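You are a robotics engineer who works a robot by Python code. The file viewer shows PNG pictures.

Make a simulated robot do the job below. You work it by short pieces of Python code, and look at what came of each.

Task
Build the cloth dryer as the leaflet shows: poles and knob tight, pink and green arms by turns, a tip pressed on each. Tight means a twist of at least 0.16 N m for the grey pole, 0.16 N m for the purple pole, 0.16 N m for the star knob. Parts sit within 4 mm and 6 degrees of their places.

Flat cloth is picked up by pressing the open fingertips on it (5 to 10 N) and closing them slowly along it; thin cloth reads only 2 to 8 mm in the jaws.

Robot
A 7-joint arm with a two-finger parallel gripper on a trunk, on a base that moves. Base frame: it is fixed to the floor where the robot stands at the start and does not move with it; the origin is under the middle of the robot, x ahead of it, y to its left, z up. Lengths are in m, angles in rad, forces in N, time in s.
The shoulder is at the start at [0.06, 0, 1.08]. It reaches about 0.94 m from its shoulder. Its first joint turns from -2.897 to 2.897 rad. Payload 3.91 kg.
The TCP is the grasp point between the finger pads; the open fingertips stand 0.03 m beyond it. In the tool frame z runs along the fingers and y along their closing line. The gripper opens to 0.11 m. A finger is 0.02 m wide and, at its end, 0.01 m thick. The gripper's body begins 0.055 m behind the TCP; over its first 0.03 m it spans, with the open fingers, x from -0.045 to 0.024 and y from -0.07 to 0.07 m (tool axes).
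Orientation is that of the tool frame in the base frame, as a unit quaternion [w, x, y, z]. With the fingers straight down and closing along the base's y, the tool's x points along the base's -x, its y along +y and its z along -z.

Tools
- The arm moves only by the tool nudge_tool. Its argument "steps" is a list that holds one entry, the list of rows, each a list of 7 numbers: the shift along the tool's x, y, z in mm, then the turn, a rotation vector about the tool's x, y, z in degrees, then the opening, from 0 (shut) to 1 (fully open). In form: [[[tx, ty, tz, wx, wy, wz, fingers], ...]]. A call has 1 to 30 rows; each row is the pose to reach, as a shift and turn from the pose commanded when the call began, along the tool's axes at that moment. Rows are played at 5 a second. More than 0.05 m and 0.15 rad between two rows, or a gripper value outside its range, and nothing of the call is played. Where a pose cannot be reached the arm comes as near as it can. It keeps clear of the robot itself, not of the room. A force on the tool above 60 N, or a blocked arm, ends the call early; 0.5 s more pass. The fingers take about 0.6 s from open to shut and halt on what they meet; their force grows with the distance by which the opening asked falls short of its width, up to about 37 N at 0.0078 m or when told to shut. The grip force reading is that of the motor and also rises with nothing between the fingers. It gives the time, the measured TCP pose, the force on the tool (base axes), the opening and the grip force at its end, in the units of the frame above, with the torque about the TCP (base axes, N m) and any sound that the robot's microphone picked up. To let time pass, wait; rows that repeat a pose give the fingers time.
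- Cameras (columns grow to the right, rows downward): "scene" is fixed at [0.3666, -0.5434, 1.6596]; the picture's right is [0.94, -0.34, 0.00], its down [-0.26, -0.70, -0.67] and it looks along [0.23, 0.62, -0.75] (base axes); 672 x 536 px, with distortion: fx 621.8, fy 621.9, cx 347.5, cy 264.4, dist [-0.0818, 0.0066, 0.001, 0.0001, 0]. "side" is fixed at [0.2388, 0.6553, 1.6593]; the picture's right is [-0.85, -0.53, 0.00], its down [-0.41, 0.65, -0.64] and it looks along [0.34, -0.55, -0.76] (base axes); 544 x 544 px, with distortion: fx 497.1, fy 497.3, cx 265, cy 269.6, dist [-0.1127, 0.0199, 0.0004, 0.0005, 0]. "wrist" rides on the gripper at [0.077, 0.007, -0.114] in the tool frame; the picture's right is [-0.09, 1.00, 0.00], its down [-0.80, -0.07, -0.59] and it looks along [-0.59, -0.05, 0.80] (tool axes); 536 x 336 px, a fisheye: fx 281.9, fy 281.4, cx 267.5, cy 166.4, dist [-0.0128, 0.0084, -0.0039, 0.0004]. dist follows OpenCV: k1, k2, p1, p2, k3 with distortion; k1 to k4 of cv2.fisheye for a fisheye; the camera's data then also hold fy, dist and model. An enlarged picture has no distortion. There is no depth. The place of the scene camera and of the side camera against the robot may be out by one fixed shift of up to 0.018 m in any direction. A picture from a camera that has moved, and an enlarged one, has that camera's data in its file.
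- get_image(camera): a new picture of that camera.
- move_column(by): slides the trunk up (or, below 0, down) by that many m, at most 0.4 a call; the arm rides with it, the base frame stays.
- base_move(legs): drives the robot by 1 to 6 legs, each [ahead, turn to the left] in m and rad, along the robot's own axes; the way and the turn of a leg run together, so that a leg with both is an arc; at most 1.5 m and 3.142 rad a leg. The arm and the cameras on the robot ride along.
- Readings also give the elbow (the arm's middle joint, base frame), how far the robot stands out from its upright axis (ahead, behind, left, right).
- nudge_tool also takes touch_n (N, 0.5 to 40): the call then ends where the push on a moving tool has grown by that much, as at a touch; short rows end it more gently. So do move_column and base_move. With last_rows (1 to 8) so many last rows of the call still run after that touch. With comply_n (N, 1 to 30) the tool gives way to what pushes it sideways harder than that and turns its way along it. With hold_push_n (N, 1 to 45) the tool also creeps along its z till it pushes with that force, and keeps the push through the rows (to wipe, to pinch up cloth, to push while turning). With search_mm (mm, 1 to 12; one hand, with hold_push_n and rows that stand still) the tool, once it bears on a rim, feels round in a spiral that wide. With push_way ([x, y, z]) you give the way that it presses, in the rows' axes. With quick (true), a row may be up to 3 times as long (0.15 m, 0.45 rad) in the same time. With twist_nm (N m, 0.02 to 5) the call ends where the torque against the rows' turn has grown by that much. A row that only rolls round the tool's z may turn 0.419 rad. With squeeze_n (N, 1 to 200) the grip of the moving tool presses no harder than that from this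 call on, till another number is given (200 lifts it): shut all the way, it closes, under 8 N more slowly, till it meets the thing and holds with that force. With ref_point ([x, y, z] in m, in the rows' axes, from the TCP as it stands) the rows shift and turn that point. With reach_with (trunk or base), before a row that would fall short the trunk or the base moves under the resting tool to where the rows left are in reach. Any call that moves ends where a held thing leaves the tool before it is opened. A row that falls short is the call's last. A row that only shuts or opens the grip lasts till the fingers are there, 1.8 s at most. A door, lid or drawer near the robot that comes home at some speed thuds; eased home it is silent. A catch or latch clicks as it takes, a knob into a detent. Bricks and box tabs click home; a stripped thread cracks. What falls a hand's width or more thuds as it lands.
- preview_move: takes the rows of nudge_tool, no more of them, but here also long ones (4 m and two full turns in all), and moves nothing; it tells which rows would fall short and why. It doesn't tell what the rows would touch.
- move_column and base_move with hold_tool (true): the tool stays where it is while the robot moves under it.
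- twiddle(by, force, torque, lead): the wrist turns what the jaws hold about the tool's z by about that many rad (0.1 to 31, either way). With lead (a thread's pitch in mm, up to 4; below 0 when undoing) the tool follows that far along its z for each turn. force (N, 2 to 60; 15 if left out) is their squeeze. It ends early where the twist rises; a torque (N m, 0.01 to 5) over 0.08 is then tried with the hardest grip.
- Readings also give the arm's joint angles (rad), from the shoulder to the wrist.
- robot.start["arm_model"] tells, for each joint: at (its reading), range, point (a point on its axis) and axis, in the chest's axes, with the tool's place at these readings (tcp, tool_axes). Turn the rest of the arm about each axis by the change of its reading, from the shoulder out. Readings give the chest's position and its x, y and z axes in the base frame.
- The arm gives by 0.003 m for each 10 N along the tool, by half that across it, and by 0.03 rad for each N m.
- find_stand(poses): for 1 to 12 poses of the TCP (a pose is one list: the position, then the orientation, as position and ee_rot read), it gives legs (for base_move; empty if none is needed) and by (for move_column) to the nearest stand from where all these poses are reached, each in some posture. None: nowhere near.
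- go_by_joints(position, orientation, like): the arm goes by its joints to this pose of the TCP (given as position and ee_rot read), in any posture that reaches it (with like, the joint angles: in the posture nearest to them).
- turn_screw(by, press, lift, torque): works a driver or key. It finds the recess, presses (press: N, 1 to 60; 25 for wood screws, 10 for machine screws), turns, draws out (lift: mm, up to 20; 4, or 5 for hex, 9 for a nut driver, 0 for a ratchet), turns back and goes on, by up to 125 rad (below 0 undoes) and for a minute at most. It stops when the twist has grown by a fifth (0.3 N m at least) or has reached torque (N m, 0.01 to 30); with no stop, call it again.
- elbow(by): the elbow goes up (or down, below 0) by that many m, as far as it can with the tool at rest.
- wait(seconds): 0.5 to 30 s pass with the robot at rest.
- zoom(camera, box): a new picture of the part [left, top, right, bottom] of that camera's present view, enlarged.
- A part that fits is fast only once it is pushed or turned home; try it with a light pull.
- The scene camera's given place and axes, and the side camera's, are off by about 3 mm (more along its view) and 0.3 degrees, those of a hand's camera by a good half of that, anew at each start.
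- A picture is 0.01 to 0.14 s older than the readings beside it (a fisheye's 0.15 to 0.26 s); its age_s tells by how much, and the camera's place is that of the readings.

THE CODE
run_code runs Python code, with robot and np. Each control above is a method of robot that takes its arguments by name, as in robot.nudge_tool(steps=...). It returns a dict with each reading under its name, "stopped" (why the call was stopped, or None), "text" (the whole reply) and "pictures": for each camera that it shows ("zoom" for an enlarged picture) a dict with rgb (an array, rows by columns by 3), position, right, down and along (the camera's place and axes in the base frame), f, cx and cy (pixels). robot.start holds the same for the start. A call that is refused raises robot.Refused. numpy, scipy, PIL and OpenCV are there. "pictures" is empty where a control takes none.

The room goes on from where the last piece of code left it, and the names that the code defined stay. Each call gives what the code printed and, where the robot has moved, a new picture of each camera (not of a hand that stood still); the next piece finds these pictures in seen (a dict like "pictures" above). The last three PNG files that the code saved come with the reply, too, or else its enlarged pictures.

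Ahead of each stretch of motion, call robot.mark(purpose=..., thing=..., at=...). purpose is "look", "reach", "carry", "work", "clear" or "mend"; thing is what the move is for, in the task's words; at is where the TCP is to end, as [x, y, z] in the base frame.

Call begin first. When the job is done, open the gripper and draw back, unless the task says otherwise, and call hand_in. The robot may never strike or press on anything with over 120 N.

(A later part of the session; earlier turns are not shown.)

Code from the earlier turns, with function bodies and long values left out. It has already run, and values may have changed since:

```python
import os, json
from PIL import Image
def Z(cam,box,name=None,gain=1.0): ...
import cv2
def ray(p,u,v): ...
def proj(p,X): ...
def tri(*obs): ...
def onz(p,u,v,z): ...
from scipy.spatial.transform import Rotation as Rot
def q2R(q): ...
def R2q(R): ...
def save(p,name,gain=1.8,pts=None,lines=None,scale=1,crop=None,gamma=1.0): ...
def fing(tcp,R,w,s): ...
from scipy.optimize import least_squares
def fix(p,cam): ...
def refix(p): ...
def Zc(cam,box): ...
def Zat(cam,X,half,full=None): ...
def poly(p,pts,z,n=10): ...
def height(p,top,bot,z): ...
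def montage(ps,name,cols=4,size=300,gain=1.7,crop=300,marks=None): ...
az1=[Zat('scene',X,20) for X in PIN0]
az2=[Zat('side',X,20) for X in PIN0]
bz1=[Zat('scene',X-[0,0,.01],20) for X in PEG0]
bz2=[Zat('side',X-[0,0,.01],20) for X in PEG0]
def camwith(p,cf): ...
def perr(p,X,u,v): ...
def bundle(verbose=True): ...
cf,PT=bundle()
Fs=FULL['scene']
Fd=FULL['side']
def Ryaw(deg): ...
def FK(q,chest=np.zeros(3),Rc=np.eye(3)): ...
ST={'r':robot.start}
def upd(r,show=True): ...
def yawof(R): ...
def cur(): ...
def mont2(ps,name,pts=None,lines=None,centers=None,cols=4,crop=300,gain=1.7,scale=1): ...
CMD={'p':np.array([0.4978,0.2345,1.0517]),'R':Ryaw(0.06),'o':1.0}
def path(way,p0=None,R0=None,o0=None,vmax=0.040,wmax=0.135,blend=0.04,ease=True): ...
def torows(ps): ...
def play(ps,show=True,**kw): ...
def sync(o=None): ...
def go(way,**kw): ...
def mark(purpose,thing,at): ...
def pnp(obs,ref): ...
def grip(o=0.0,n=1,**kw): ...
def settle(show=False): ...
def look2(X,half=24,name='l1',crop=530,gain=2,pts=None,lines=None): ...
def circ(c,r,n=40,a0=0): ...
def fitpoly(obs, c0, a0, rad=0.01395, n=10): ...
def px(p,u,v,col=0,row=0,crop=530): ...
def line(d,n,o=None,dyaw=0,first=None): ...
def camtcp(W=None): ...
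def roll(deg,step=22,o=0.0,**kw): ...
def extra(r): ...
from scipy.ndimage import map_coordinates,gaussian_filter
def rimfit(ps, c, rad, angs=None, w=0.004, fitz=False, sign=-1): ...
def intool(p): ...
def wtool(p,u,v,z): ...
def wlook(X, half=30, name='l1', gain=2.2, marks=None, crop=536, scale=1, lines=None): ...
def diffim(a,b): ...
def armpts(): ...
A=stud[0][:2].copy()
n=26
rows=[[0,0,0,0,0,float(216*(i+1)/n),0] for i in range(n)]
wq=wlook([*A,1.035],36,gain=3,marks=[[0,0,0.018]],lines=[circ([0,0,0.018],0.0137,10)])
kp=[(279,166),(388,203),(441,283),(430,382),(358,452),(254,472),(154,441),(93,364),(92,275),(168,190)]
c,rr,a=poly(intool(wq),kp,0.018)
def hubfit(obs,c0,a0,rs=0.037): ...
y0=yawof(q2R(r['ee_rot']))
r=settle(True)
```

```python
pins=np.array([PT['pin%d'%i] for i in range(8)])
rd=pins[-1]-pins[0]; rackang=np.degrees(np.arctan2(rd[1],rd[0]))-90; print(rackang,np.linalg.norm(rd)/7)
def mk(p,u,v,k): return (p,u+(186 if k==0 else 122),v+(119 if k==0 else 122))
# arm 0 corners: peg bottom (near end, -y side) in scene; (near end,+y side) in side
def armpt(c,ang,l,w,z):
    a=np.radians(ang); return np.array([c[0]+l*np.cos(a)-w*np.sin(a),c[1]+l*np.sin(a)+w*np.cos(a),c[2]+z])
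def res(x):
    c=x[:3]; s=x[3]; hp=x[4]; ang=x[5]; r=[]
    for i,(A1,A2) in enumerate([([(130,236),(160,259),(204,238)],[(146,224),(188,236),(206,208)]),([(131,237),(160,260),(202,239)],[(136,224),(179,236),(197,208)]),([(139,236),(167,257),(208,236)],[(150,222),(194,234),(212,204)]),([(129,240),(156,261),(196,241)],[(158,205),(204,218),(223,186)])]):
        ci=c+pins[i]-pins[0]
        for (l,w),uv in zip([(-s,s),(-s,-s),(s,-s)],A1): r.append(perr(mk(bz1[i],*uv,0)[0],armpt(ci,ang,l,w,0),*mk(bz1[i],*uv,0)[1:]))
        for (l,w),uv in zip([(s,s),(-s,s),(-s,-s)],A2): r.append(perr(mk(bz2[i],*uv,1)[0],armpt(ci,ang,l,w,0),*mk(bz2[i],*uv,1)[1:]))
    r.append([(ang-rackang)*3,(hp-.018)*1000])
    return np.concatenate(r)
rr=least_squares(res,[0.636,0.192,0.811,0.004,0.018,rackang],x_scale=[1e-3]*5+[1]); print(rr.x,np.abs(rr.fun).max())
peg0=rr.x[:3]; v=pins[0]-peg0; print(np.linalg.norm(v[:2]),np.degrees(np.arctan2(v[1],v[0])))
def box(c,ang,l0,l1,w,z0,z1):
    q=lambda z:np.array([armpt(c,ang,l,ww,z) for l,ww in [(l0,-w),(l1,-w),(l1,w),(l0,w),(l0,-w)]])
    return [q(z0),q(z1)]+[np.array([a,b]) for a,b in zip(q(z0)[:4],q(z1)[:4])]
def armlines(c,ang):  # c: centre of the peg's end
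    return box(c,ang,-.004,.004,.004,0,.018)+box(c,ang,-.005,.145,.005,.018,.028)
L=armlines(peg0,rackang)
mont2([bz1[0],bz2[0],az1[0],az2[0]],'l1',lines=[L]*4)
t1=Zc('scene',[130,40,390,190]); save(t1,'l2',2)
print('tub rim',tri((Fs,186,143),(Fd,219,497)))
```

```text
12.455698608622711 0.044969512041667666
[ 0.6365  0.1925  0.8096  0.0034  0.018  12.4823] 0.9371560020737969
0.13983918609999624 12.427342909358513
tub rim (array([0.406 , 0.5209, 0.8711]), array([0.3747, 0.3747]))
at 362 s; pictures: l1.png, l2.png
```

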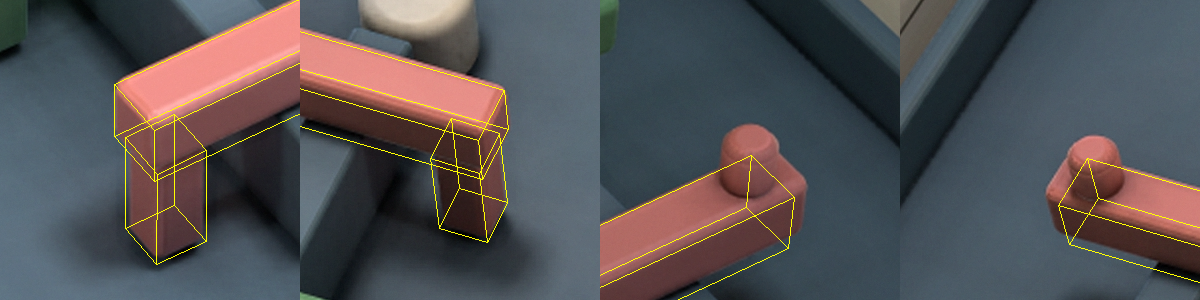

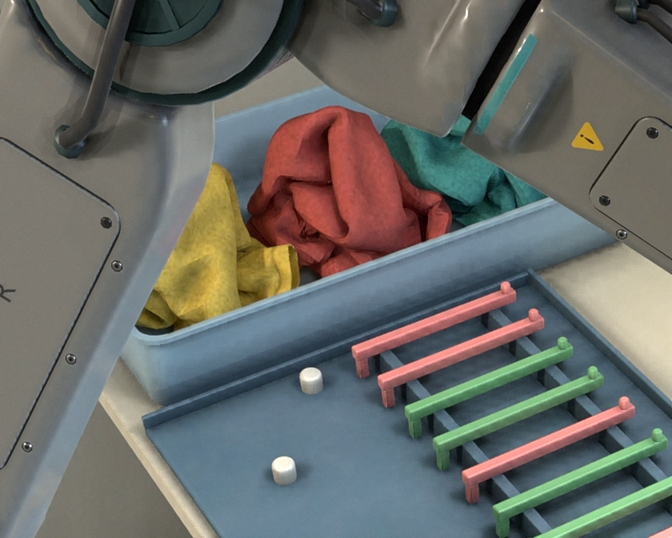

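```python
PEG=[np.r_[(peg0+pins[i]-pins[0])[:2],0.8103] for i in range(8)]
def armlines(c,ang):
    return box(c,ang,-.0039,.0039,.0039,0,.0185)+box(c,ang,-.005,.146,.005,.0185,.0285)
GL=0.008; GZ=0.051
def armgrasp(i): return armpt(PEG[i],rackang,GL,0,GZ)
CMD['yaw']=yawof(CMD['R']); print(CMD['yaw'])
mark('clear','star knob',[*CMD['p'][:2],1.10])
r=grip(0.38)
g=armgrasp(0); p0=CMD['p'].copy()
mark('reach','pink arm',g)
r=go([([*p0[:2],1.11],CMD['yaw'],0.38),([0.65,0.06,1.08],None,None),([*g[:2],0.95],rackang,0.25),([*g[:2],0.882],rackang,0.25)],blend=0.035)
r=settle(True)
def w2t(X,p=None,R=None):
    p=np.array(ST['r']['position']) if p is None else p; R=CMD['R'] if R is None else R
    return (np.array(X)-p)@R
wq=wlook(armpt(PEG[0],rackang,0.008,0,0.02),40,gain=2,lines=[w2t(l) for l in armlines(PEG[0],rackang)])
h5=Zat('scene',[*A,1.015],46); h6=Zat('side',[*A,1.015],36)
mont2([h5,h6],'l2',cols=2,crop=536,gain=1.5)
```

```text
-143.1662967773345
t 362.4 pos [0.6985, -0.1589, 1.0529] yaw -143.53 tilt [0. 0.] F [0.0, 0.3, -0.4] T [-0.01, -0.02, -0.01] w 0.0419 gf 0.0 q7 1.852 stopped: None
  meas-cmd mm [ 0.   0.  -0.1] rot deg [-0.04  0.11 -0.36]
t 368.1 pos [0.6489, 0.1952, 0.8806] yaw 12.05 tilt [ 0.02 -0.23] F [0.0, -1.0, -0.1] T [0.03, -0.01, 0.0] w 0.0281 gf 0.0 q7 0.136 stopped: None
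  meas-cmd mm [ 4.6  1.  -1.4] rot deg [-0.23 -0.02 -0.41]
t 368.6 pos [0.6488, 0.1955, 0.8807] yaw 12.05 tilt [ 0.02 -0.23] F [0.1, 0.3, 0.0] T [0.03, 0.03, -0.03] w 0.0281 gf 0.1 q7 0.136 stopped: None
at 369 s; pictures: scene, wrist, side, l1.png, l2.png
```

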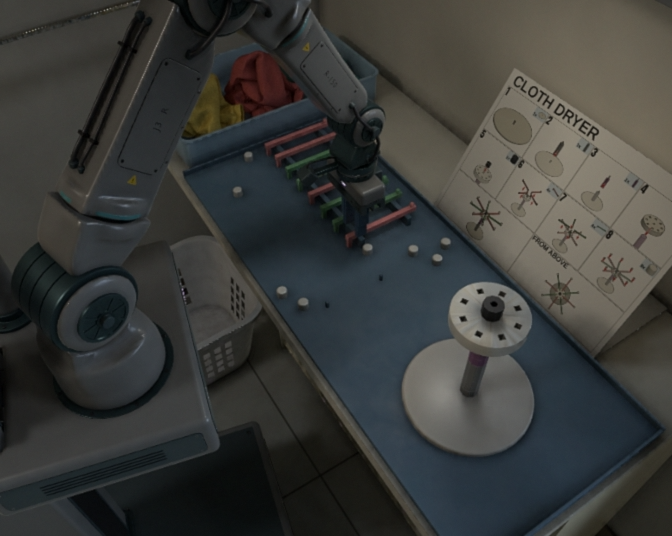

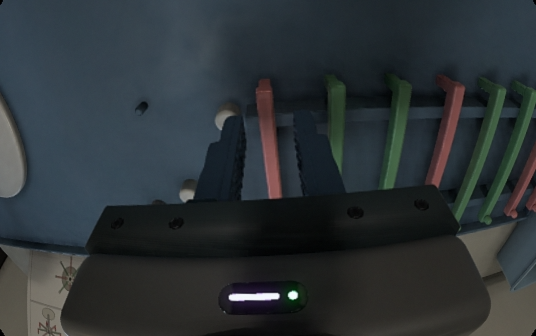

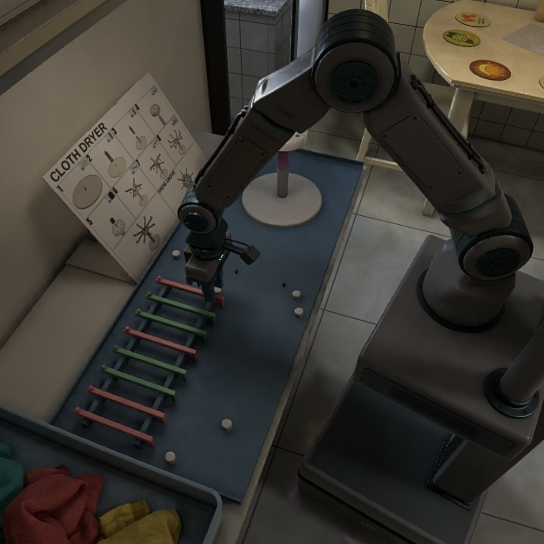

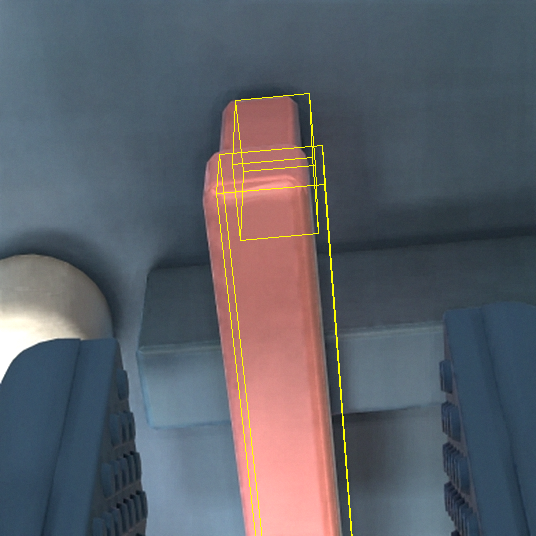

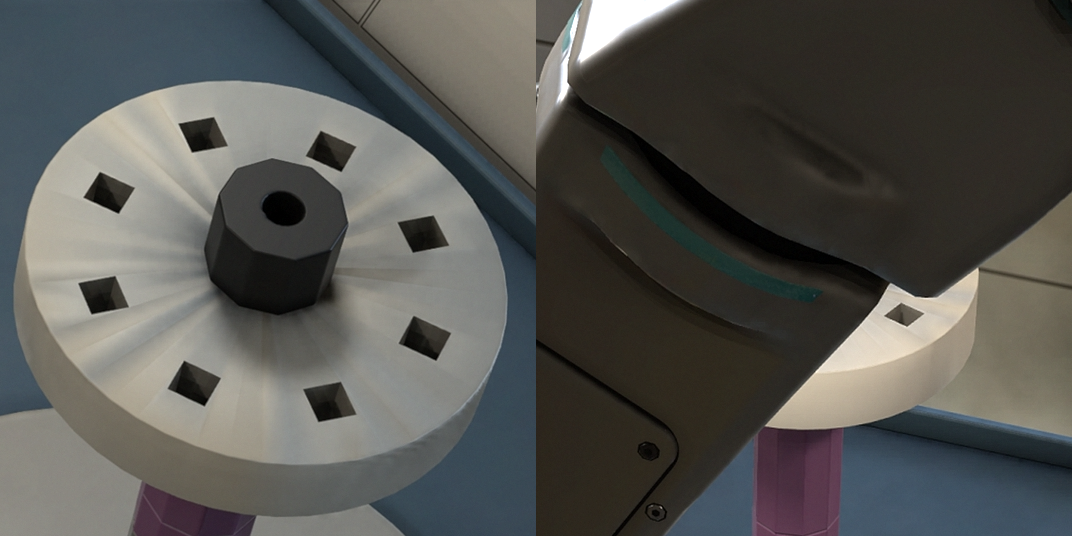

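```python
from scipy.optimize import minimize
def hubedges(x,ns=5,rs=0.0371,hs=0.0044):
    # x: cx,cy,cz,angle(deg) ; returns sample points and outward directions (level hub)
    P=[];N=[];K=[]
    for k in range(8):
        a=np.radians(x[3]+45*k); u=np.array([np.cos(a),np.sin(a),0]); v=np.array([-np.sin(a),np.cos(a),0]); c=np.array(x[:3])+rs*u
        for n,t in ((u,v),(-u,v),(v,u),(-v,u)):
            for s in np.linspace(-.65,.65,ns): P.append(c+hs*n+s*hs*t); N.append(n); K.append(k)
    return np.array(P),np.array(N),np.array(K)
def samp(g,uv): return map_coordinates(g,[uv[...,1],uv[...,0]],order=1,mode='nearest')
def fithub(ps,x0,rng=0.004,fitz=True,skip=(),da=(0,),T=None,zs=0.0015):
    T=T or (lambda X:X)
    x=np.array(x0,float); gs=[]
    for p in ps:
        a=p['rgb'].astype(float); g=np.log(a.min(2)+15); sc=p['f']/np.linalg.norm(T(x[None,:3])[0]-p['position'])/1000
        gs.append((g,sc))
    def score(x,blur):
        P,N,K=hubedges(x,3); m=~np.isin(K,skip); s=0
        for p,gb in zip(ps,blur):
            s+=np.clip(samp(gb,proj(p,T(P[m]+N[m]*.0006)))-samp(gb,proj(p,T(P[m]-N[m]*.0006))),-.3,.5).sum()
        return s
    blur=[gaussian_filter(g,sc*0.35) for g,sc in gs]
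    best=max(((score(x+[dx,dy,0,a],blur),dx,dy,a) for dx in np.arange(-rng,rng+1e-6,.0007) for dy in np.arange(-rng,rng+1e-6,.0007) for a in da))
    x+=[best[1],best[2],0,best[3]]
    blur=[gaussian_filter(g,0.9) for g,sc in gs]
    for w in (0.0012,0.0008,0.0005):
        P,N,K=hubedges(x); obs=[]
        ts=np.linspace(-w,w,31)
        for p,gb in zip(ps,blur):
            uv=proj(p,T((P[:,None]+ts[None,:,None]*N[:,None]).reshape(-1,3))).reshape(len(P),-1,2)
            pr=samp(gb,uv); gr=np.gradient(pr,axis=1); k=gr.argmax(1)
            Hh,Ww=gb.shape
            ok=(k>1)&(k<29)&(pr[:,-3:].mean(1)-pr[:,:3].mean(1)>0.12)&~np.isin(K,skip)&(uv.min((1,2))>1)&(uv[...,0].max(1)<Ww-2)&(uv[...,1].max(1)<Hh-2)
            idx=np.where(ok)[0]; obs.append((p,idx,uv[idx,k[idx]]))
        def res(y):
            P,N,K=hubedges(y); r=[]
            for (p,idx,uv),(g,sc) in zip(obs,gs):
                if len(idx)<2: continue
                t=np.cross(N[idx],[0,0,1.]); a=proj(p,T(P[idx])); b=proj(p,T(P[idx]+t*.001)); d=b-a; d/=np.linalg.norm(d,axis=1)[:,None]
                r.append(((uv-a)[:,0]*d[:,1]-(uv-a)[:,1]*d[:,0])/sc/0.1)
            return np.concatenate(r+[[(y[2]-x0[2])/(zs if fitz else 1e-5)]])
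        rr=least_squares(res,x,x_scale=[1e-3]*3+[1],loss='soft_l1'); x=rr.x
    return x,[len(o[1]) for o in obs],round(float(np.median(np.abs(rr.fun))*0.1),3)
def hublines(x,T=None):
    T=T or (lambda X:X)
    return [T(box(armpt(x[:3],x[3]+45*k,0.0371,0,0),x[3]+45*k,-.0044,.0044,.0044,0,0)[0]) for k in range(8)]
ob=[px(h5,*x) for x in [(203.5,134),(331,151.5),(423.5,234),(424.5,339),(329.5,402),(194.5,384),(103.5,295.5),(109,192.5)]]+[px(h6,904.5,315,1,0,536)]
hf=hubfit(ob,[*A,1.015],-5); print(hf)
HUB,n,e=fithub([h5],np.r_[hf[0][:2],1.015,hf[0][3]],rng=0.001,fitz=False); print(HUB,n,e)
def armmask(p,col):
    a=gaussian_filter(p['rgb'].astype(float),(0.8,0.8,0))+4
    if col=='pink': s=np.log(a[...,0]/a[...,1]); return np.clip((s-0.16)/0.16+.5,0,1)
    s=np.log(a[...,1]/np.maximum(a[...,0],a[...,2])); return np.clip((s-0.10)/0.14+.5,0,1)
def rbox(c,ang,l0,l1,w,z0,z1,b=0.0006):
    pts=[]
    for l,sl in ((l0,1),(l1,-1)):
        for ww,sw in ((-w,1),(w,-1)):
            for z,sz in ((z0,1),(z1,-1)):
                for m in ((0,1,1),(1,0,1),(1,1,0)): pts.append(armpt(c,ang,l+sl*b*m[0],ww+sw*b*m[1],z+sz*b*m[2]))
    return np.array(pts)
def arm_t(x):
    # x: peg end centre in the tool frame + angle; returns transform from the arm frame (l,w,z up) to the tool frame
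    Rz=Rot.from_euler('z',x[3],degrees=True).as_matrix()@np.diag([-1.,1,-1])
    return lambda X:np.array(x[:3])+np.array(X)@Rz.T
ARMB=[rbox(np.zeros(3),0,-.0039,.0039,.0039,0,.02),rbox(np.zeros(3),0,-.005,.03,.005,.0185,.0285)]
def fitarm(p,col,x0,lmax=0.012,free=(0,1,3)):
    q=intool(p); M=armmask(p,col); Hh,Ww=M.shape
    def render(x,parts=ARMB):
        im=np.zeros((Hh,Ww),np.uint8); T=arm_t(x)
        for Bx in parts:
            h=cv2.convexHull(np.round(proj(q,T(Bx))*16).astype(np.int32)); cv2.fillConvexPoly(im,h,255,cv2.LINE_AA,4)
        return im/255.
    roi=render(x0,[rbox(np.zeros(3),0,-.016,lmax,.013,0,.0285)])>0.5
    def cost(y):
        x=np.array(x0,float); x[list(free)]+=y*np.array([1e-3,1e-3,1e-3,1])[list(free)]
        return np.abs(render(x)-M)[roi].sum()
    y=np.zeros(len(free))
    for st in (2,0.5):
        y=minimize(cost,y,method='Nelder-Mead',options=dict(initial_simplex=np.vstack([y,y+st*np.eye(len(y))]),xatol=0.02,fatol=1)).x
    x=np.array(x0,float); x[list(free)]+=y*np.array([1e-3,1e-3,1e-3,1])[list(free)]
    return x,round(cost(y)/max(M[roi].sum(),1),3)
x0=np.r_[w2t(PEG[0]),0]; xa,c=fitarm(wq,'pink',x0,lmax=0.025); print(x0,xa,c)
save(intool(wq),'l1',2,lines=[arm_t(xa)(l) for l in armlines(np.zeros(3),0)])
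```

```text
(array([ 0.6981, -0.1577,  1.0158, -7.2925,  0.0371]), np.float64(0.19748446181559937), [2, 1, 0, 7, 6, 5, 4, 3, 4])
[ 0.6985 -0.157   1.015  -7.2313] [160] 0.184
[ 0.0127 -0.0003  0.0704  0.    ] [ 0.0128 -0.0016  0.0704  0.3235] 0.045
at 369 s; pictures: l1.png
```

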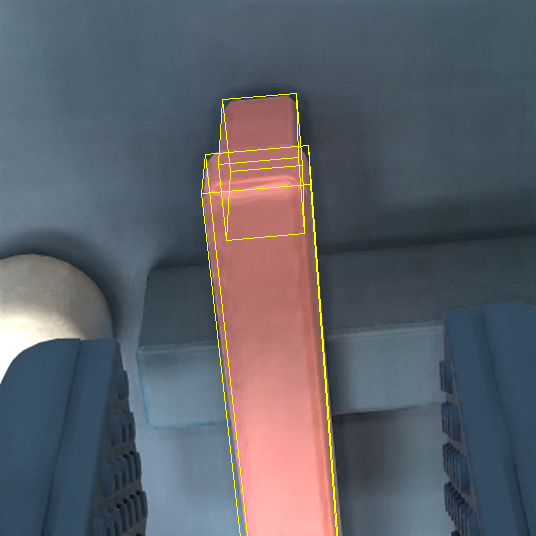

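```python
HUB=np.array([0.6982,-0.1576,1.0157,-7.27])
def sock(phi): return armpt(HUB[:3],phi,0.0371,0,0)
def resync(kp=1.0,kr=0.6):
    p,R=cur(); CMD['p']=CMD['p']+kp*(p-CMD['p'])
    w=Rot.from_matrix(R@CMD['R'].T).as_rotvec()*kr; CMD['R']=Rot.from_rotvec(w).as_matrix()@CMD['R']; CMD['yaw']+=np.degrees(w[2])
def pick_arm(xa):
    resync()
    d=CMD['R']@np.array([xa[0]-GL,xa[1],0]); tgt=np.r_[CMD['p'][:2]+d[:2],0.8615]
    mark('reach',NAME,tgt)
    ps=path([([*tgt[:2],0.874],rackang,0.22),(tgt,rackang,0.2)],vmax=0.012,blend=0.005)
    r=play(ps,touch_n=6,show=False)
    assert not r['stopped']
    r=grip(0.0,show=False); print('grip at',r['position'],r['grip_width'],r['force'])
    assert 0.006<r['grip_width']<0.012
def carry_arm(phi,hover=0.004):
    tgt=armpt(sock(phi),phi,GL,0,GZ+hover); p0=CMD['p'].copy()
    mark('carry',NAME,tgt)
    turn=phi-rackang
    way=[([*p0[:2],0.93],rackang,0),([p0[0]+0.01,min(p0[1],max(0.17,p0[1]-0.2)),1.115],rackang+np.clip(turn,-15,25),0),([*tgt[:2],1.115],phi,0),(tgt,phi,0)]
    r=go(way,blend=0.03,show=False); r=settle(True); resync()
    print('off target mm',np.round((np.array(r['position'])-tgt)*1000,1))
def measure_insert(phi,col,name='l1'):
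    p,R=cur(); R=CMD['R']
    wq=wlook(sock(phi)*0.55+HUB[:3]*0.45,78,name=None); q=intool(wq)
    # hub in a level frame at the tool (x along the arm, z up)
    F=np.diag([-1.,1,-1]); T=lambda X:np.array(X)@F
    c=(HUB[:3]-p)@R@F; x0=np.r_[c,phi-CMD['yaw']]
    skip=[k for k in range(8) if round((phi+45*k+7.27)/45)%8 in USED]+[0]
    xh,n,e=fithub([q],x0,rng=0.005,T=T,skip=skip)
    s=T(armpt(xh[:3],xh[3],0.0371,0,0))
    wp=wlook(p+R@[GL,0,0.04],26,name=None)
    xa,c=fitarm(wp,col,np.array([GL,0,PEGZ,0]),lmax=0.002,free=(0,1))
    print('hub fit',xh,n,e,'| socket (tool mm)',np.round(s*1000,2),'| peg',np.round(xa[:3]*1000,2),c)
    save(intool(wp),'_a',1.8,lines=hublines(xh,T)+[arm_t(xa)(l) for l in box(np.zeros(3),0,-.0039,.0039,.0039,0,.0185)],scale=0.75)
    save(q,'_b',1.8,lines=hublines(xh,T),scale=0.75)
    Image.fromarray(np.hstack([np.array(Image.open(f)) for f in ('_a.png','_b.png')])).save(name+'.png'); os.remove('_a.png'); os.remove('_b.png')
    return s,xa,xh
USED=[]; PEGZ=GZ; NAME='pink arm'
pick_arm(xa)
phi=HUB[3]
carry_arm(phi)
s,xa,xh=measure_insert(phi,'pink')
p,R=cur()
la,lb=look2(sock(phi)+[0,0,.012],half=22,name='l2',gain=1.8,lines=armlines(sock(phi)+[0,0,.004],phi)+fing(p,R,.0095,1)+fing(p,R,.0095,-1))
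```

```text
grip at [0.6432, 0.1925, 0.8626] 0.0085 [0.5, -0.9, 0.2]
t 375.3 pos [0.7378, -0.164, 1.0701] yaw -7.57 tilt [-0.11  0.01] F [0.0, -0.8, -0.6] T [0.0, 0.0, 0.01] w 0.0085 gf 36.7 q7 -0.325 stopped: None
off target mm [-5.1 -0.7 -0.6]
hub fit [-0.0406 -0.0001 -0.0559  0.4493] [107] 0.123 | socket (tool mm) [ 3.52  0.21 55.91] | peg [ 7.17  0.02 51.  ] 0.05
at 375 s; pictures: scene, wrist, side, l1.png, l2.png
```

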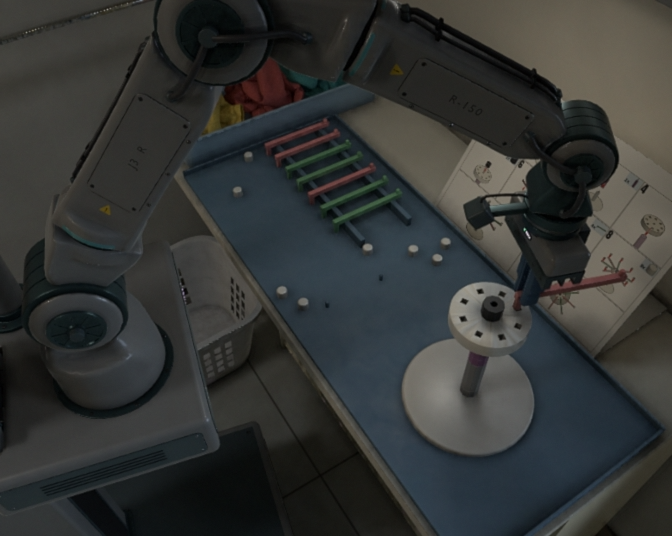

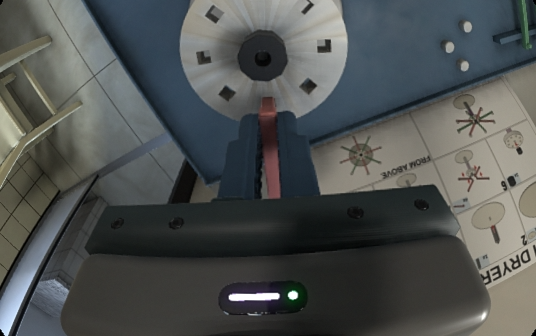

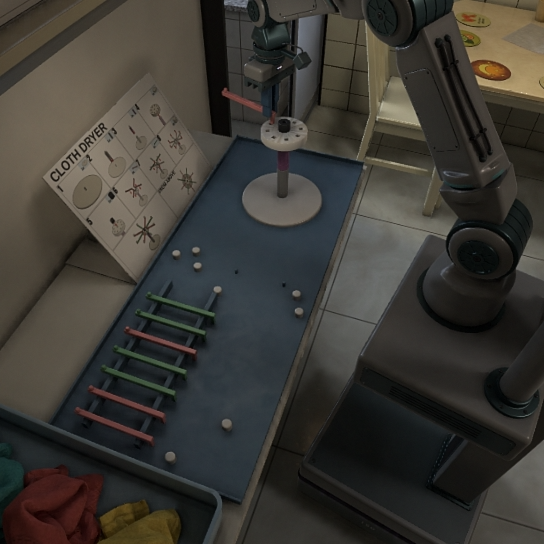

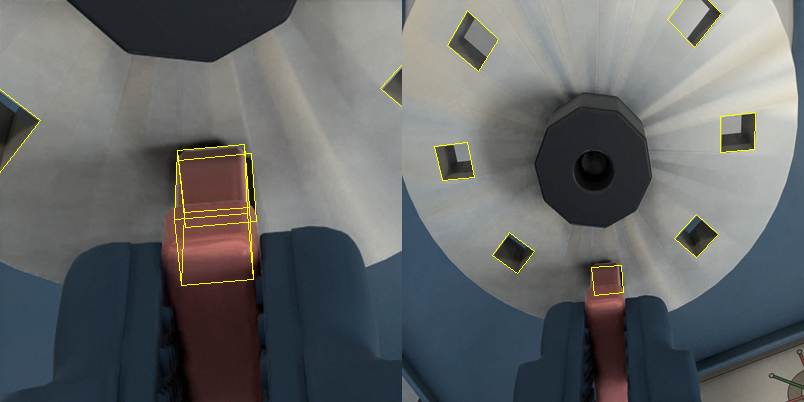

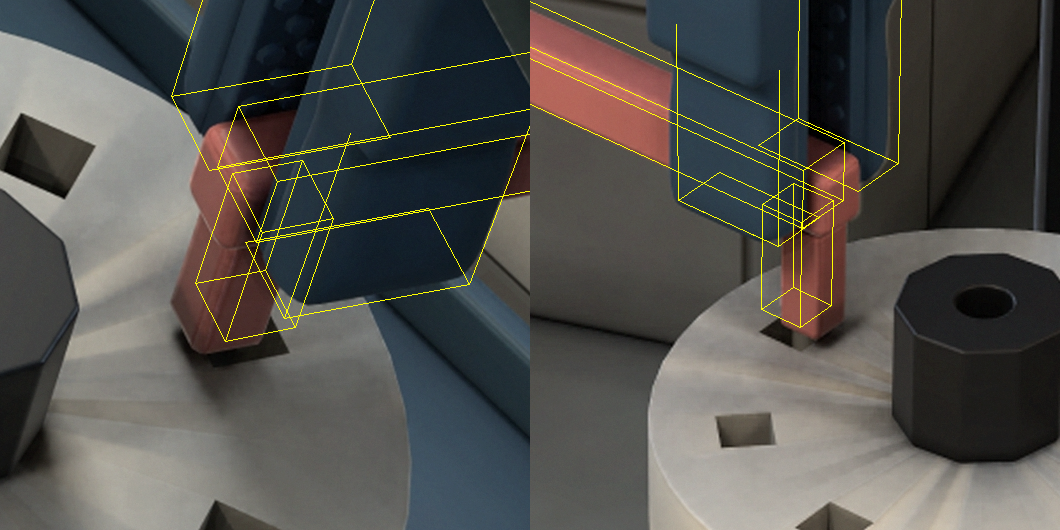

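```python
def res(c):
    s_=0.0036; r=[]
    for (l,w),uv in zip([(-s_,s_),(-s_,-s_)],[(171,302),(195,354)]): o=px(la,*uv); r.append(perr(la,armpt(c,phi,l,w,0),o[1],o[2]))
    for (l,w),uv in zip([(s_,s_),(-s_,s_),(-s_,-s_)],[(782,325),(820,342),(845,320)]): o=px(lb,*uv,1); r.append(perr(lb,armpt(c,phi,l,w,0),o[1],o[2]))
    return np.concatenate(r)
rr=least_squares(res,sock(phi),x_scale=1e-3); print((rr.x-sock(phi))*1000,np.abs(rr.fun).max())
def lower_arm(s,xa,depth=0.026,touch=6,dl=0.0):
    d=CMD['R']@np.array([s[0]-xa[0]+dl,s[1]-xa[1],0]); d[2]=0
    mark('work',NAME,CMD['p']+d+[0,0,-0.022])
    z0=ST['r']['position'][2]
    ps=line(d,2)+line([0,0,-depth],13,first=d)
    r=robot.nudge_tool(steps=[torows(ps)],touch_n=touch); upd(r); 
    print('shift',np.round(d*1000,1),'sank',round((z0-r['position'][2])*1000,1),[l for l in extra(r) if not l.startswith(('joint','stopped'))])
    sync(0); return r,z0-r['position'][2]
r,sank=lower_arm(s,xa,dl=0.0003)
p,R=cur()
la,lb=look2(sock(phi)+[0,0,.006],half=22,name='l2',gain=1.8)
```

```text
[-3.1708  0.0862  2.4509] 0.3154688651931329
t 379.0 pos [0.7411, -0.1647, 1.0491] yaw -7.68 tilt [-0.34  0.14] F [-2.7, 0.7, 1.1] T [0.03, 0.13, -0.03] w 0.0085 gf 36.9 q7 -0.33 stopped: stopped in row 15: the force on the tool changed by as much as was asked; the commanded pose now lies on the row's line, as far along as the tool got
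shift [ 3.3 -0.2  0. ] sank 21.0 []
at 379 s; pictures: scene, wrist, side, l2.png
```

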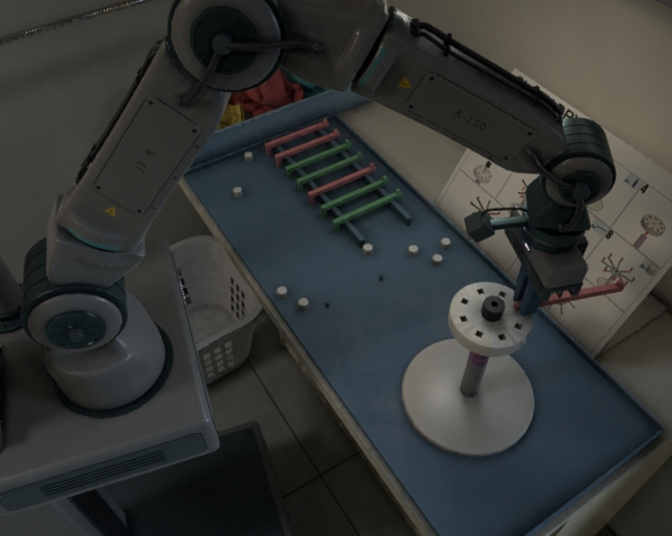

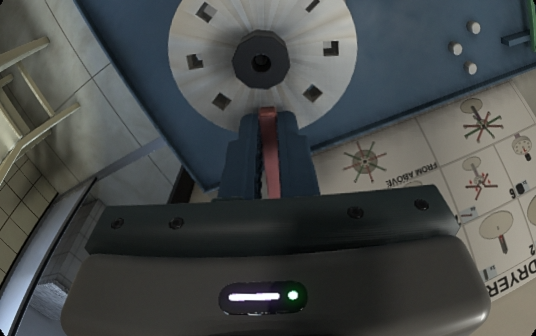

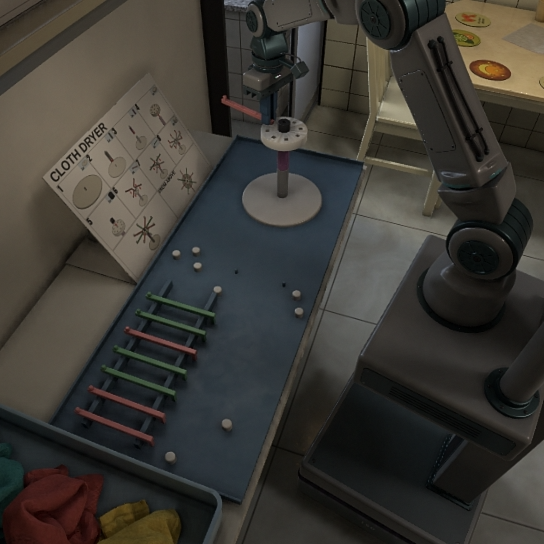

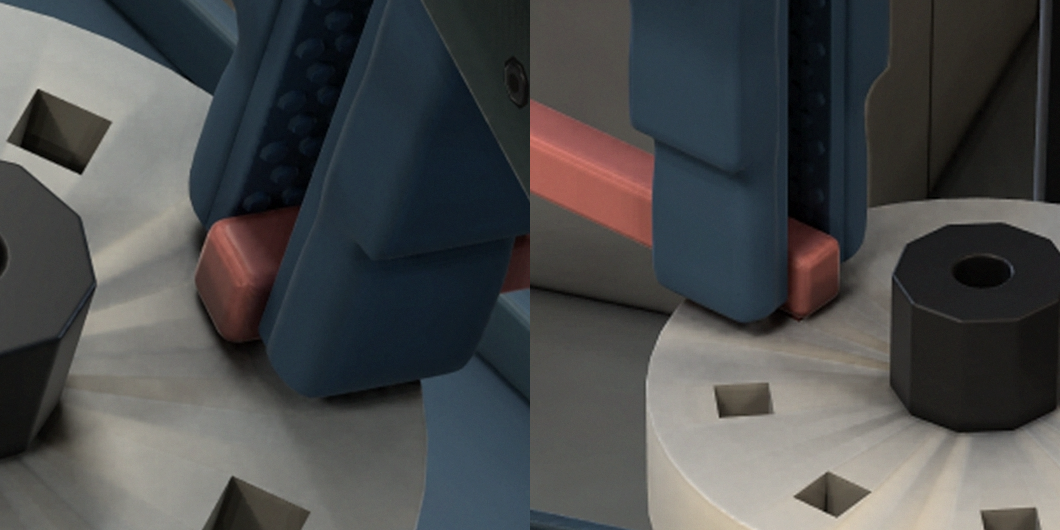

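```python
z1=ST['r']['position'][2]
r=upd(robot.nudge_tool(steps=[[[0,0,0,0,0,0,0]]*6],hold_push_n=15)); print(extra(r),(z1-r['position'][2])*1000)
la,lb=look2(sock(phi)+[0,0,.006],half=22,name='l2',gain=1.8)
r=upd(robot.nudge_tool(steps=[[[0,0,-1.0*(i+1),0,0,0,0] for i in range(6)]+[[0,0,-6,0,0,0,0]]*2])); print(extra(r),(z1-r['position'][2])*1000)
sync(0)
la,lb=look2(sock(phi)+[0,0,.006],half=22,name='l3',gain=1.8)
```

```text
t 380.3 pos [0.7411, -0.1647, 1.049] yaw -7.57 tilt [-0.23  0.02] F [-2.8, 1.4, 15.2] T [0.07, 0.22, -0.01] w 0.0085 gf 37.3 q7 -0.33 stopped: None
['mean force: [-2.65, 1.01, 13.59]', 'joint angles: [0.052, 0.555, -0.358, 1.541, 0.208, 1.086, -0.33]', "joints allow a turn about the tool's z of: [3.84, -3.491]"] 0.09999999999998899
t 382.0 pos [0.7412, -0.1645, 1.0491] yaw -7.68 tilt [-0.34  0.02] F [-4.0, -0.3, 1.6] T [-0.01, 0.16, 0.02] w 0.0085 gf 37.2 q7 -0.326 stopped: None
['mean force: [-3.8, -0.41, 1.76]', 'joint angles: [0.051, 0.553, -0.358, 1.543, 0.206, 1.087, -0.326]', "joints allow a turn about the tool's z of: [3.84, -3.491]"] 0.0
at 382 s; pictures: scene, wrist, side, l2.png, l3.png
```

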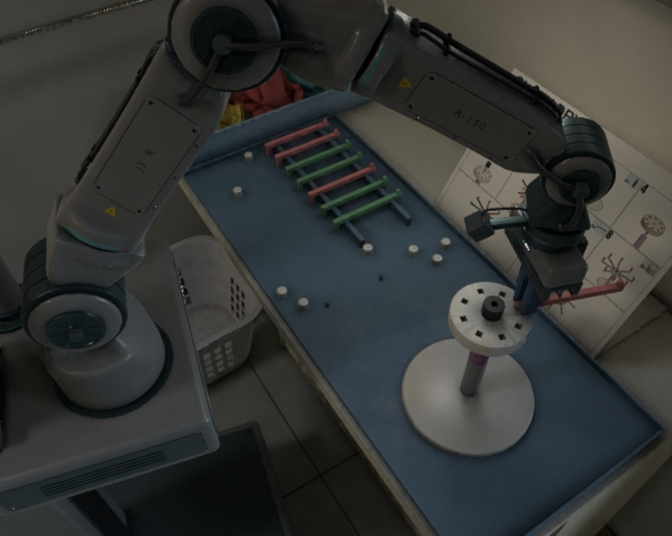

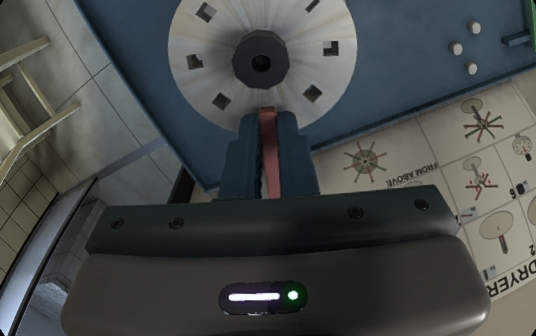

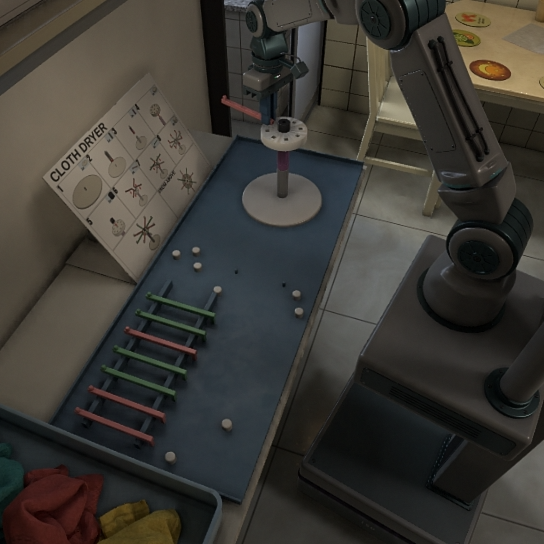

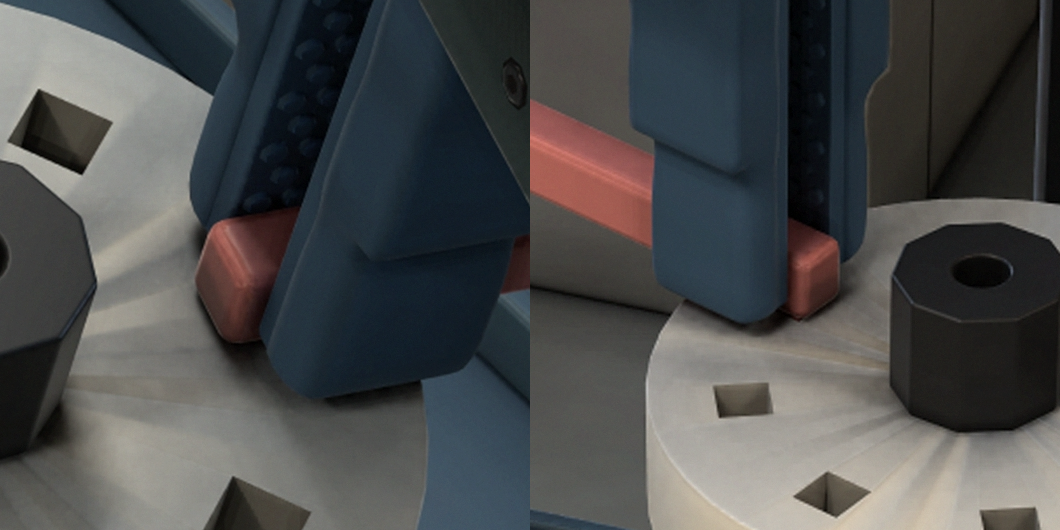

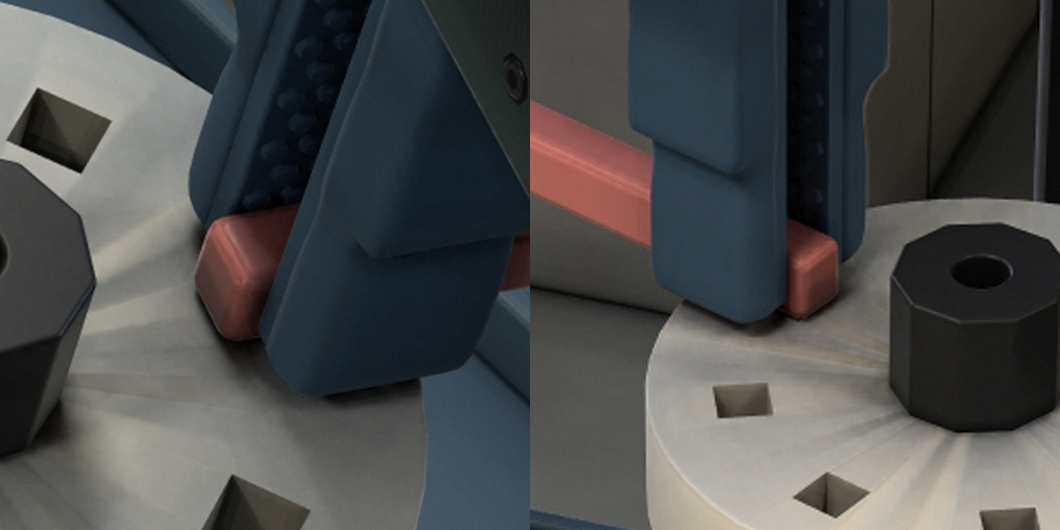

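```python
xh2,n,e=fithub([Zat('scene',HUB[:3],46),Zat('side',HUB[:3],36)],HUB,rng=0.001,skip=[0]); print(xh2,n,e)
sk=armpt(xh2[:3],xh2[3],0.0371,0,0)
la=Zat('scene',sk+[0,0,.005],18); lb=Zat('side',sk+[0,0,.005],15)
Ls=box(sk,xh2[3],-.005,.02,.005,0,.01)
mont2([la,lb],'l1',cols=2,crop=250,scale=2,gain=2,lines=[Ls,Ls],centers=[sk+[0,0,.005]]*2)
```

```text
[ 0.6986 -0.1575  1.0159 -7.2414] [137, 108] 0.167
at 382 s; pictures: l1.png
```

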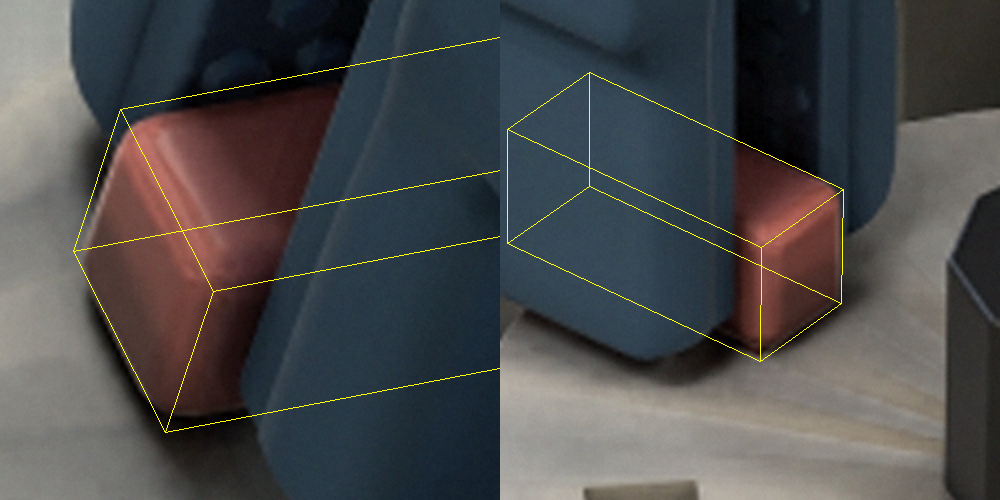

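```python
def release(o,up=0.0):
    mark('clear',NAME,CMD['p']+[0,0,0.06])
    r=grip(o,show=False); return r
def to_arm(i,col):
    g=armgrasp(i); p0=CMD['p'].copy(); y0=CMD['yaw']
    mark('reach',NAME,g)
    f=min(1,(0.17-p0[1])/(g[1]-p0[1])); mid=p0+(g-p0)*f
    big=abs(y0-rackang)>100
    way=[([*p0[:2],1.115],y0,None),([*mid[:2],1.105],None,None),([*g[:2],0.96],rackang,0.25),([*g[:2],0.882],rackang,0.25)]
    if big: way[1]=([*mid[:2],1.105],rackang+np.sign(y0-rackang)*45,None)
    r=go(way,blend=0.035,show=False); r=settle(True)
    wq=wlook(armpt(PEG[i],rackang,0.008,0,0.02),40,name=None)
    x0=np.r_[w2t(PEG[i]),0]; xa,c=fitarm(wq,col,x0,lmax=0.025); print('expected',np.round(x0[:3]*1000,1),'fit',np.round(xa[:3]*1000,1),round(xa[3],2),c)
    save(intool(wq),'l3',2,lines=[arm_t(xa)(l) for l in armlines(np.zeros(3),0)],scale=0.6)
    return xa,c
def fullarm(phi,dz=0): 
    c=sock(phi)+[0,0,dz]; return box(c,phi,-.005,.146,.005,0,.01)+[circ(armpt(c,phi,.14,0,.019),.003,12)]
USED.append(0); PEGZ=0.0525
CMD['R']=Ryaw(CMD['yaw'])
release(0.18)
xa,c=to_arm(3,'pink')
z=Zat('scene',armpt(sock(phi),phi,0.06,0,0),70); save(z,'l1',1.6,lines=fullarm(phi))
```

```text
t 388.0 pos [0.6148, 0.3258, 0.881] yaw 12.29 tilt [-0.33 -0.15] F [-0.1, -0.6, 0.5] T [0.0, 0.02, -0.01] w 0.0268 gf 0.1 q7 0.421 stopped: None
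expected [ 7.8 -0.1 70.7] fit [ 8.5 -0.7 70.7] 0.21 0.036
at 388 s; pictures: scene, wrist, side, l3.png, l1.png
```

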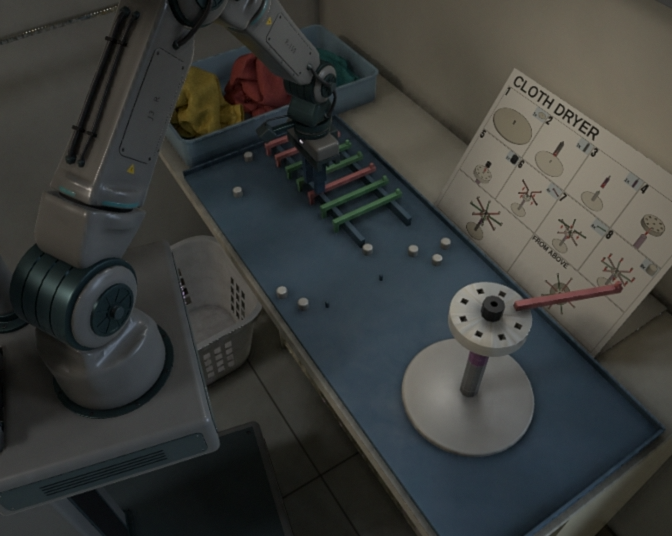

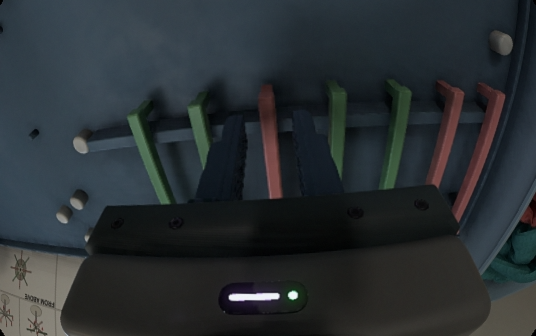

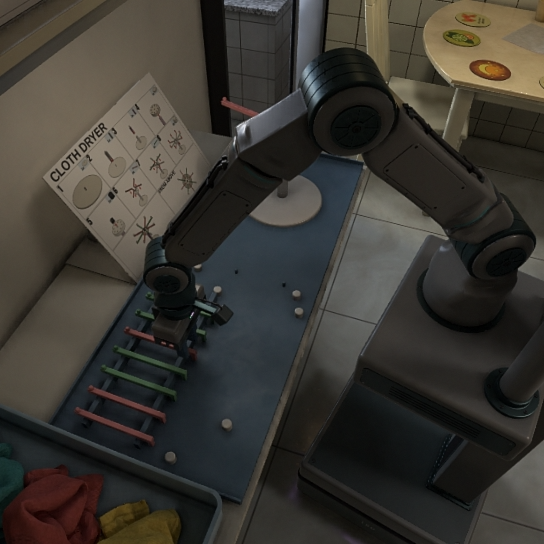

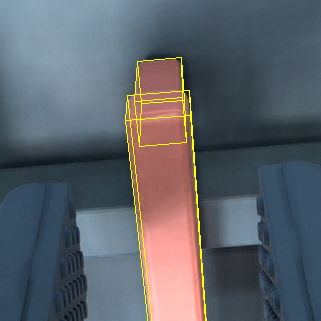

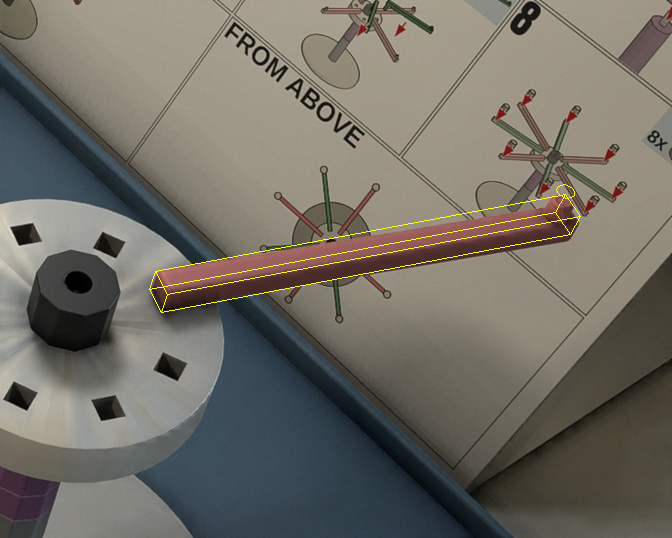

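```python
def do_arm(xa,k,col):
    phi=((HUB[3]+45*k+180)%360)-180
    pick_arm(xa); carry_arm(phi,hover=0.005)
    s,xp,xh=measure_insert(phi,col)
    assert np.linalg.norm(s[:2]-xp[:2])<0.008 and abs(xh[3])<2.5
    r,sank=lower_arm(s,xp,depth=0.028,touch=8)
    exp=s[2]-xp[2]+0.0185; print('expected sink',round(exp*1000,1))
    look2(sock(phi)+[0,0,.006],half=22,name='l2',gain=1.8,crop=400)
    return sank>exp-0.003,phi
ok,phi=do_arm(xa,2,'pink'); print(ok)
```

```text
grip at [0.6147, 0.3248, 0.8597] 0.0089 [1.1, -0.4, -0.7]
t 395.2 pos [0.7059, -0.1116, 1.0701] yaw 83.03 tilt [0.25 0.07] F [0.4, 0.5, 0.0] T [0.0, 0.01, 0.02] w 0.0089 gf 36.5 q7 -1.731 stopped: None
off target mm [ 2.   1.3 -1.6]
hub fit [-0.047   0.0028 -0.0566 -0.1971] [67] 0.104 | socket (tool mm) [ 9.87  2.69 56.56] | peg [ 7.83 -0.12 52.5 ] 0.035
t 397.1 pos [0.7033, -0.113, 1.0665] yaw 83.03 tilt [ 0.56 -0.12] F [-0.3, 0.3, 0.8] T [0.0, -0.01, -0.01] w 0.0089 gf 36.9 q7 -1.737 stopped: stopped in row 7: the force on the tool changed by as much as was asked; the commanded pose now lies on the row's line, as far along as the tool got
shift [-3.  -1.7  0. ] sank 3.6 []
expected sink 22.6
False
at 397 s; pictures: scene, wrist, side, l1.png, l2.png
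```

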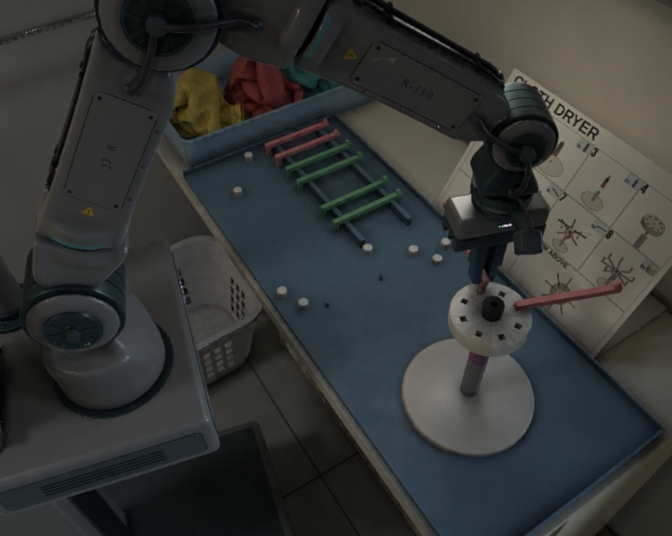

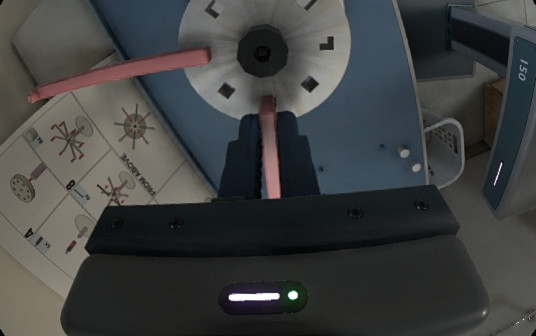

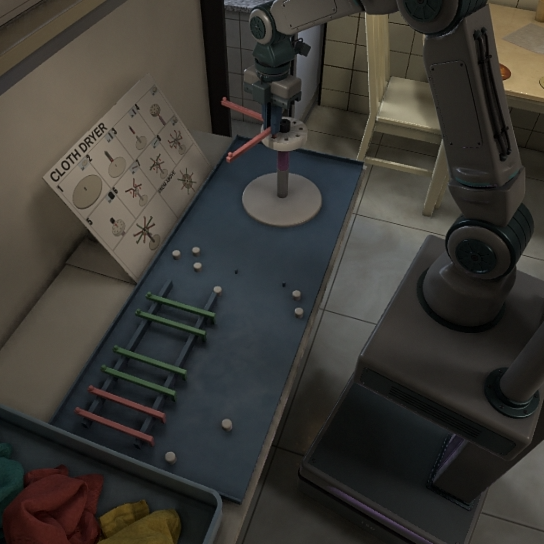

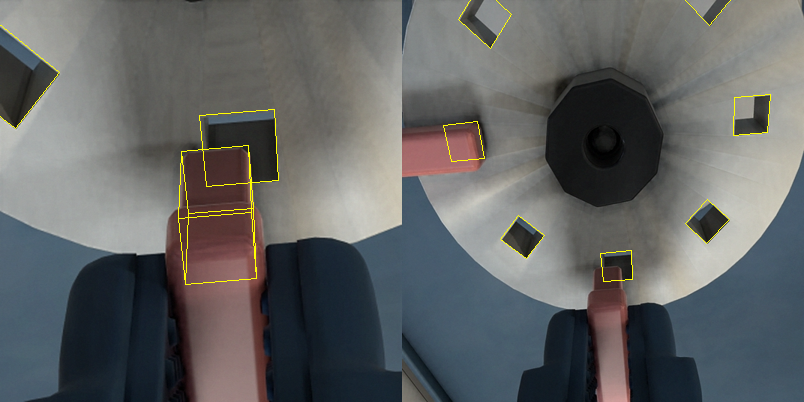

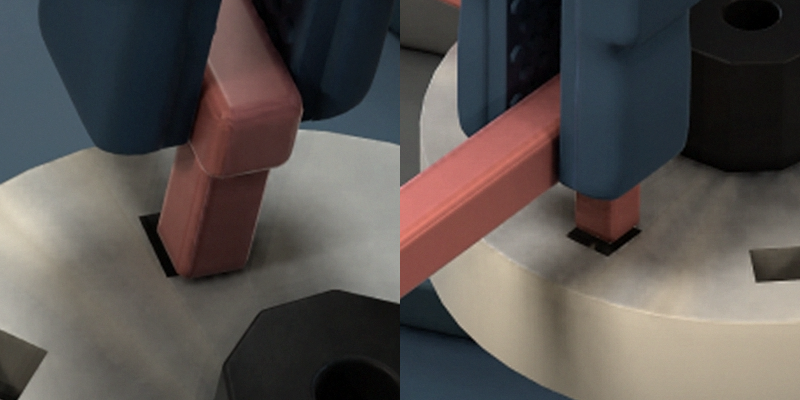

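```python
r=settle(True)
s,xp,xh=measure_insert(phi,'pink')
PEGZ0=PEGZ; PEGZ=s[2]-0.0002
s,xp,xh=measure_insert(phi,'pink'); PEGZ=PEGZ0
la,lb=look2(sock(phi)+[0,0,.003],half=16,name=None or '_x',gain=1.8,crop=400); os.remove('_x.png')
Ls=box(sock(phi),phi,-.0044,.0044,.0044,0,0)[:1]
mont2([la,lb],'l2',cols=2,crop=250,scale=2,gain=2,lines=[Ls,Ls],centers=[sock(phi)]*2)
```

```text
t 397.7 pos [0.7033, -0.113, 1.0665] yaw 83.03 tilt [ 0.56 -0.12] F [0.0, 0.4, 0.3] T [-0.01, -0.02, 0.03] w 0.0089 gf 37.1 q7 -1.737 stopped: None
hub fit [-0.0437  0.0005 -0.0523 -0.2218] [75] 0.104 | socket (tool mm) [ 6.63  0.38 52.34] | peg [ 7.81 -0.11 52.5 ] 0.038
hub fit [-0.0437  0.0005 -0.0524 -0.223 ] [75] 0.111 | socket (tool mm) [ 6.63  0.38 52.35] | peg [ 7.96 -0.08 52.14] 0.038
at 398 s; pictures: scene, wrist, side, l1.png, l2.png
```

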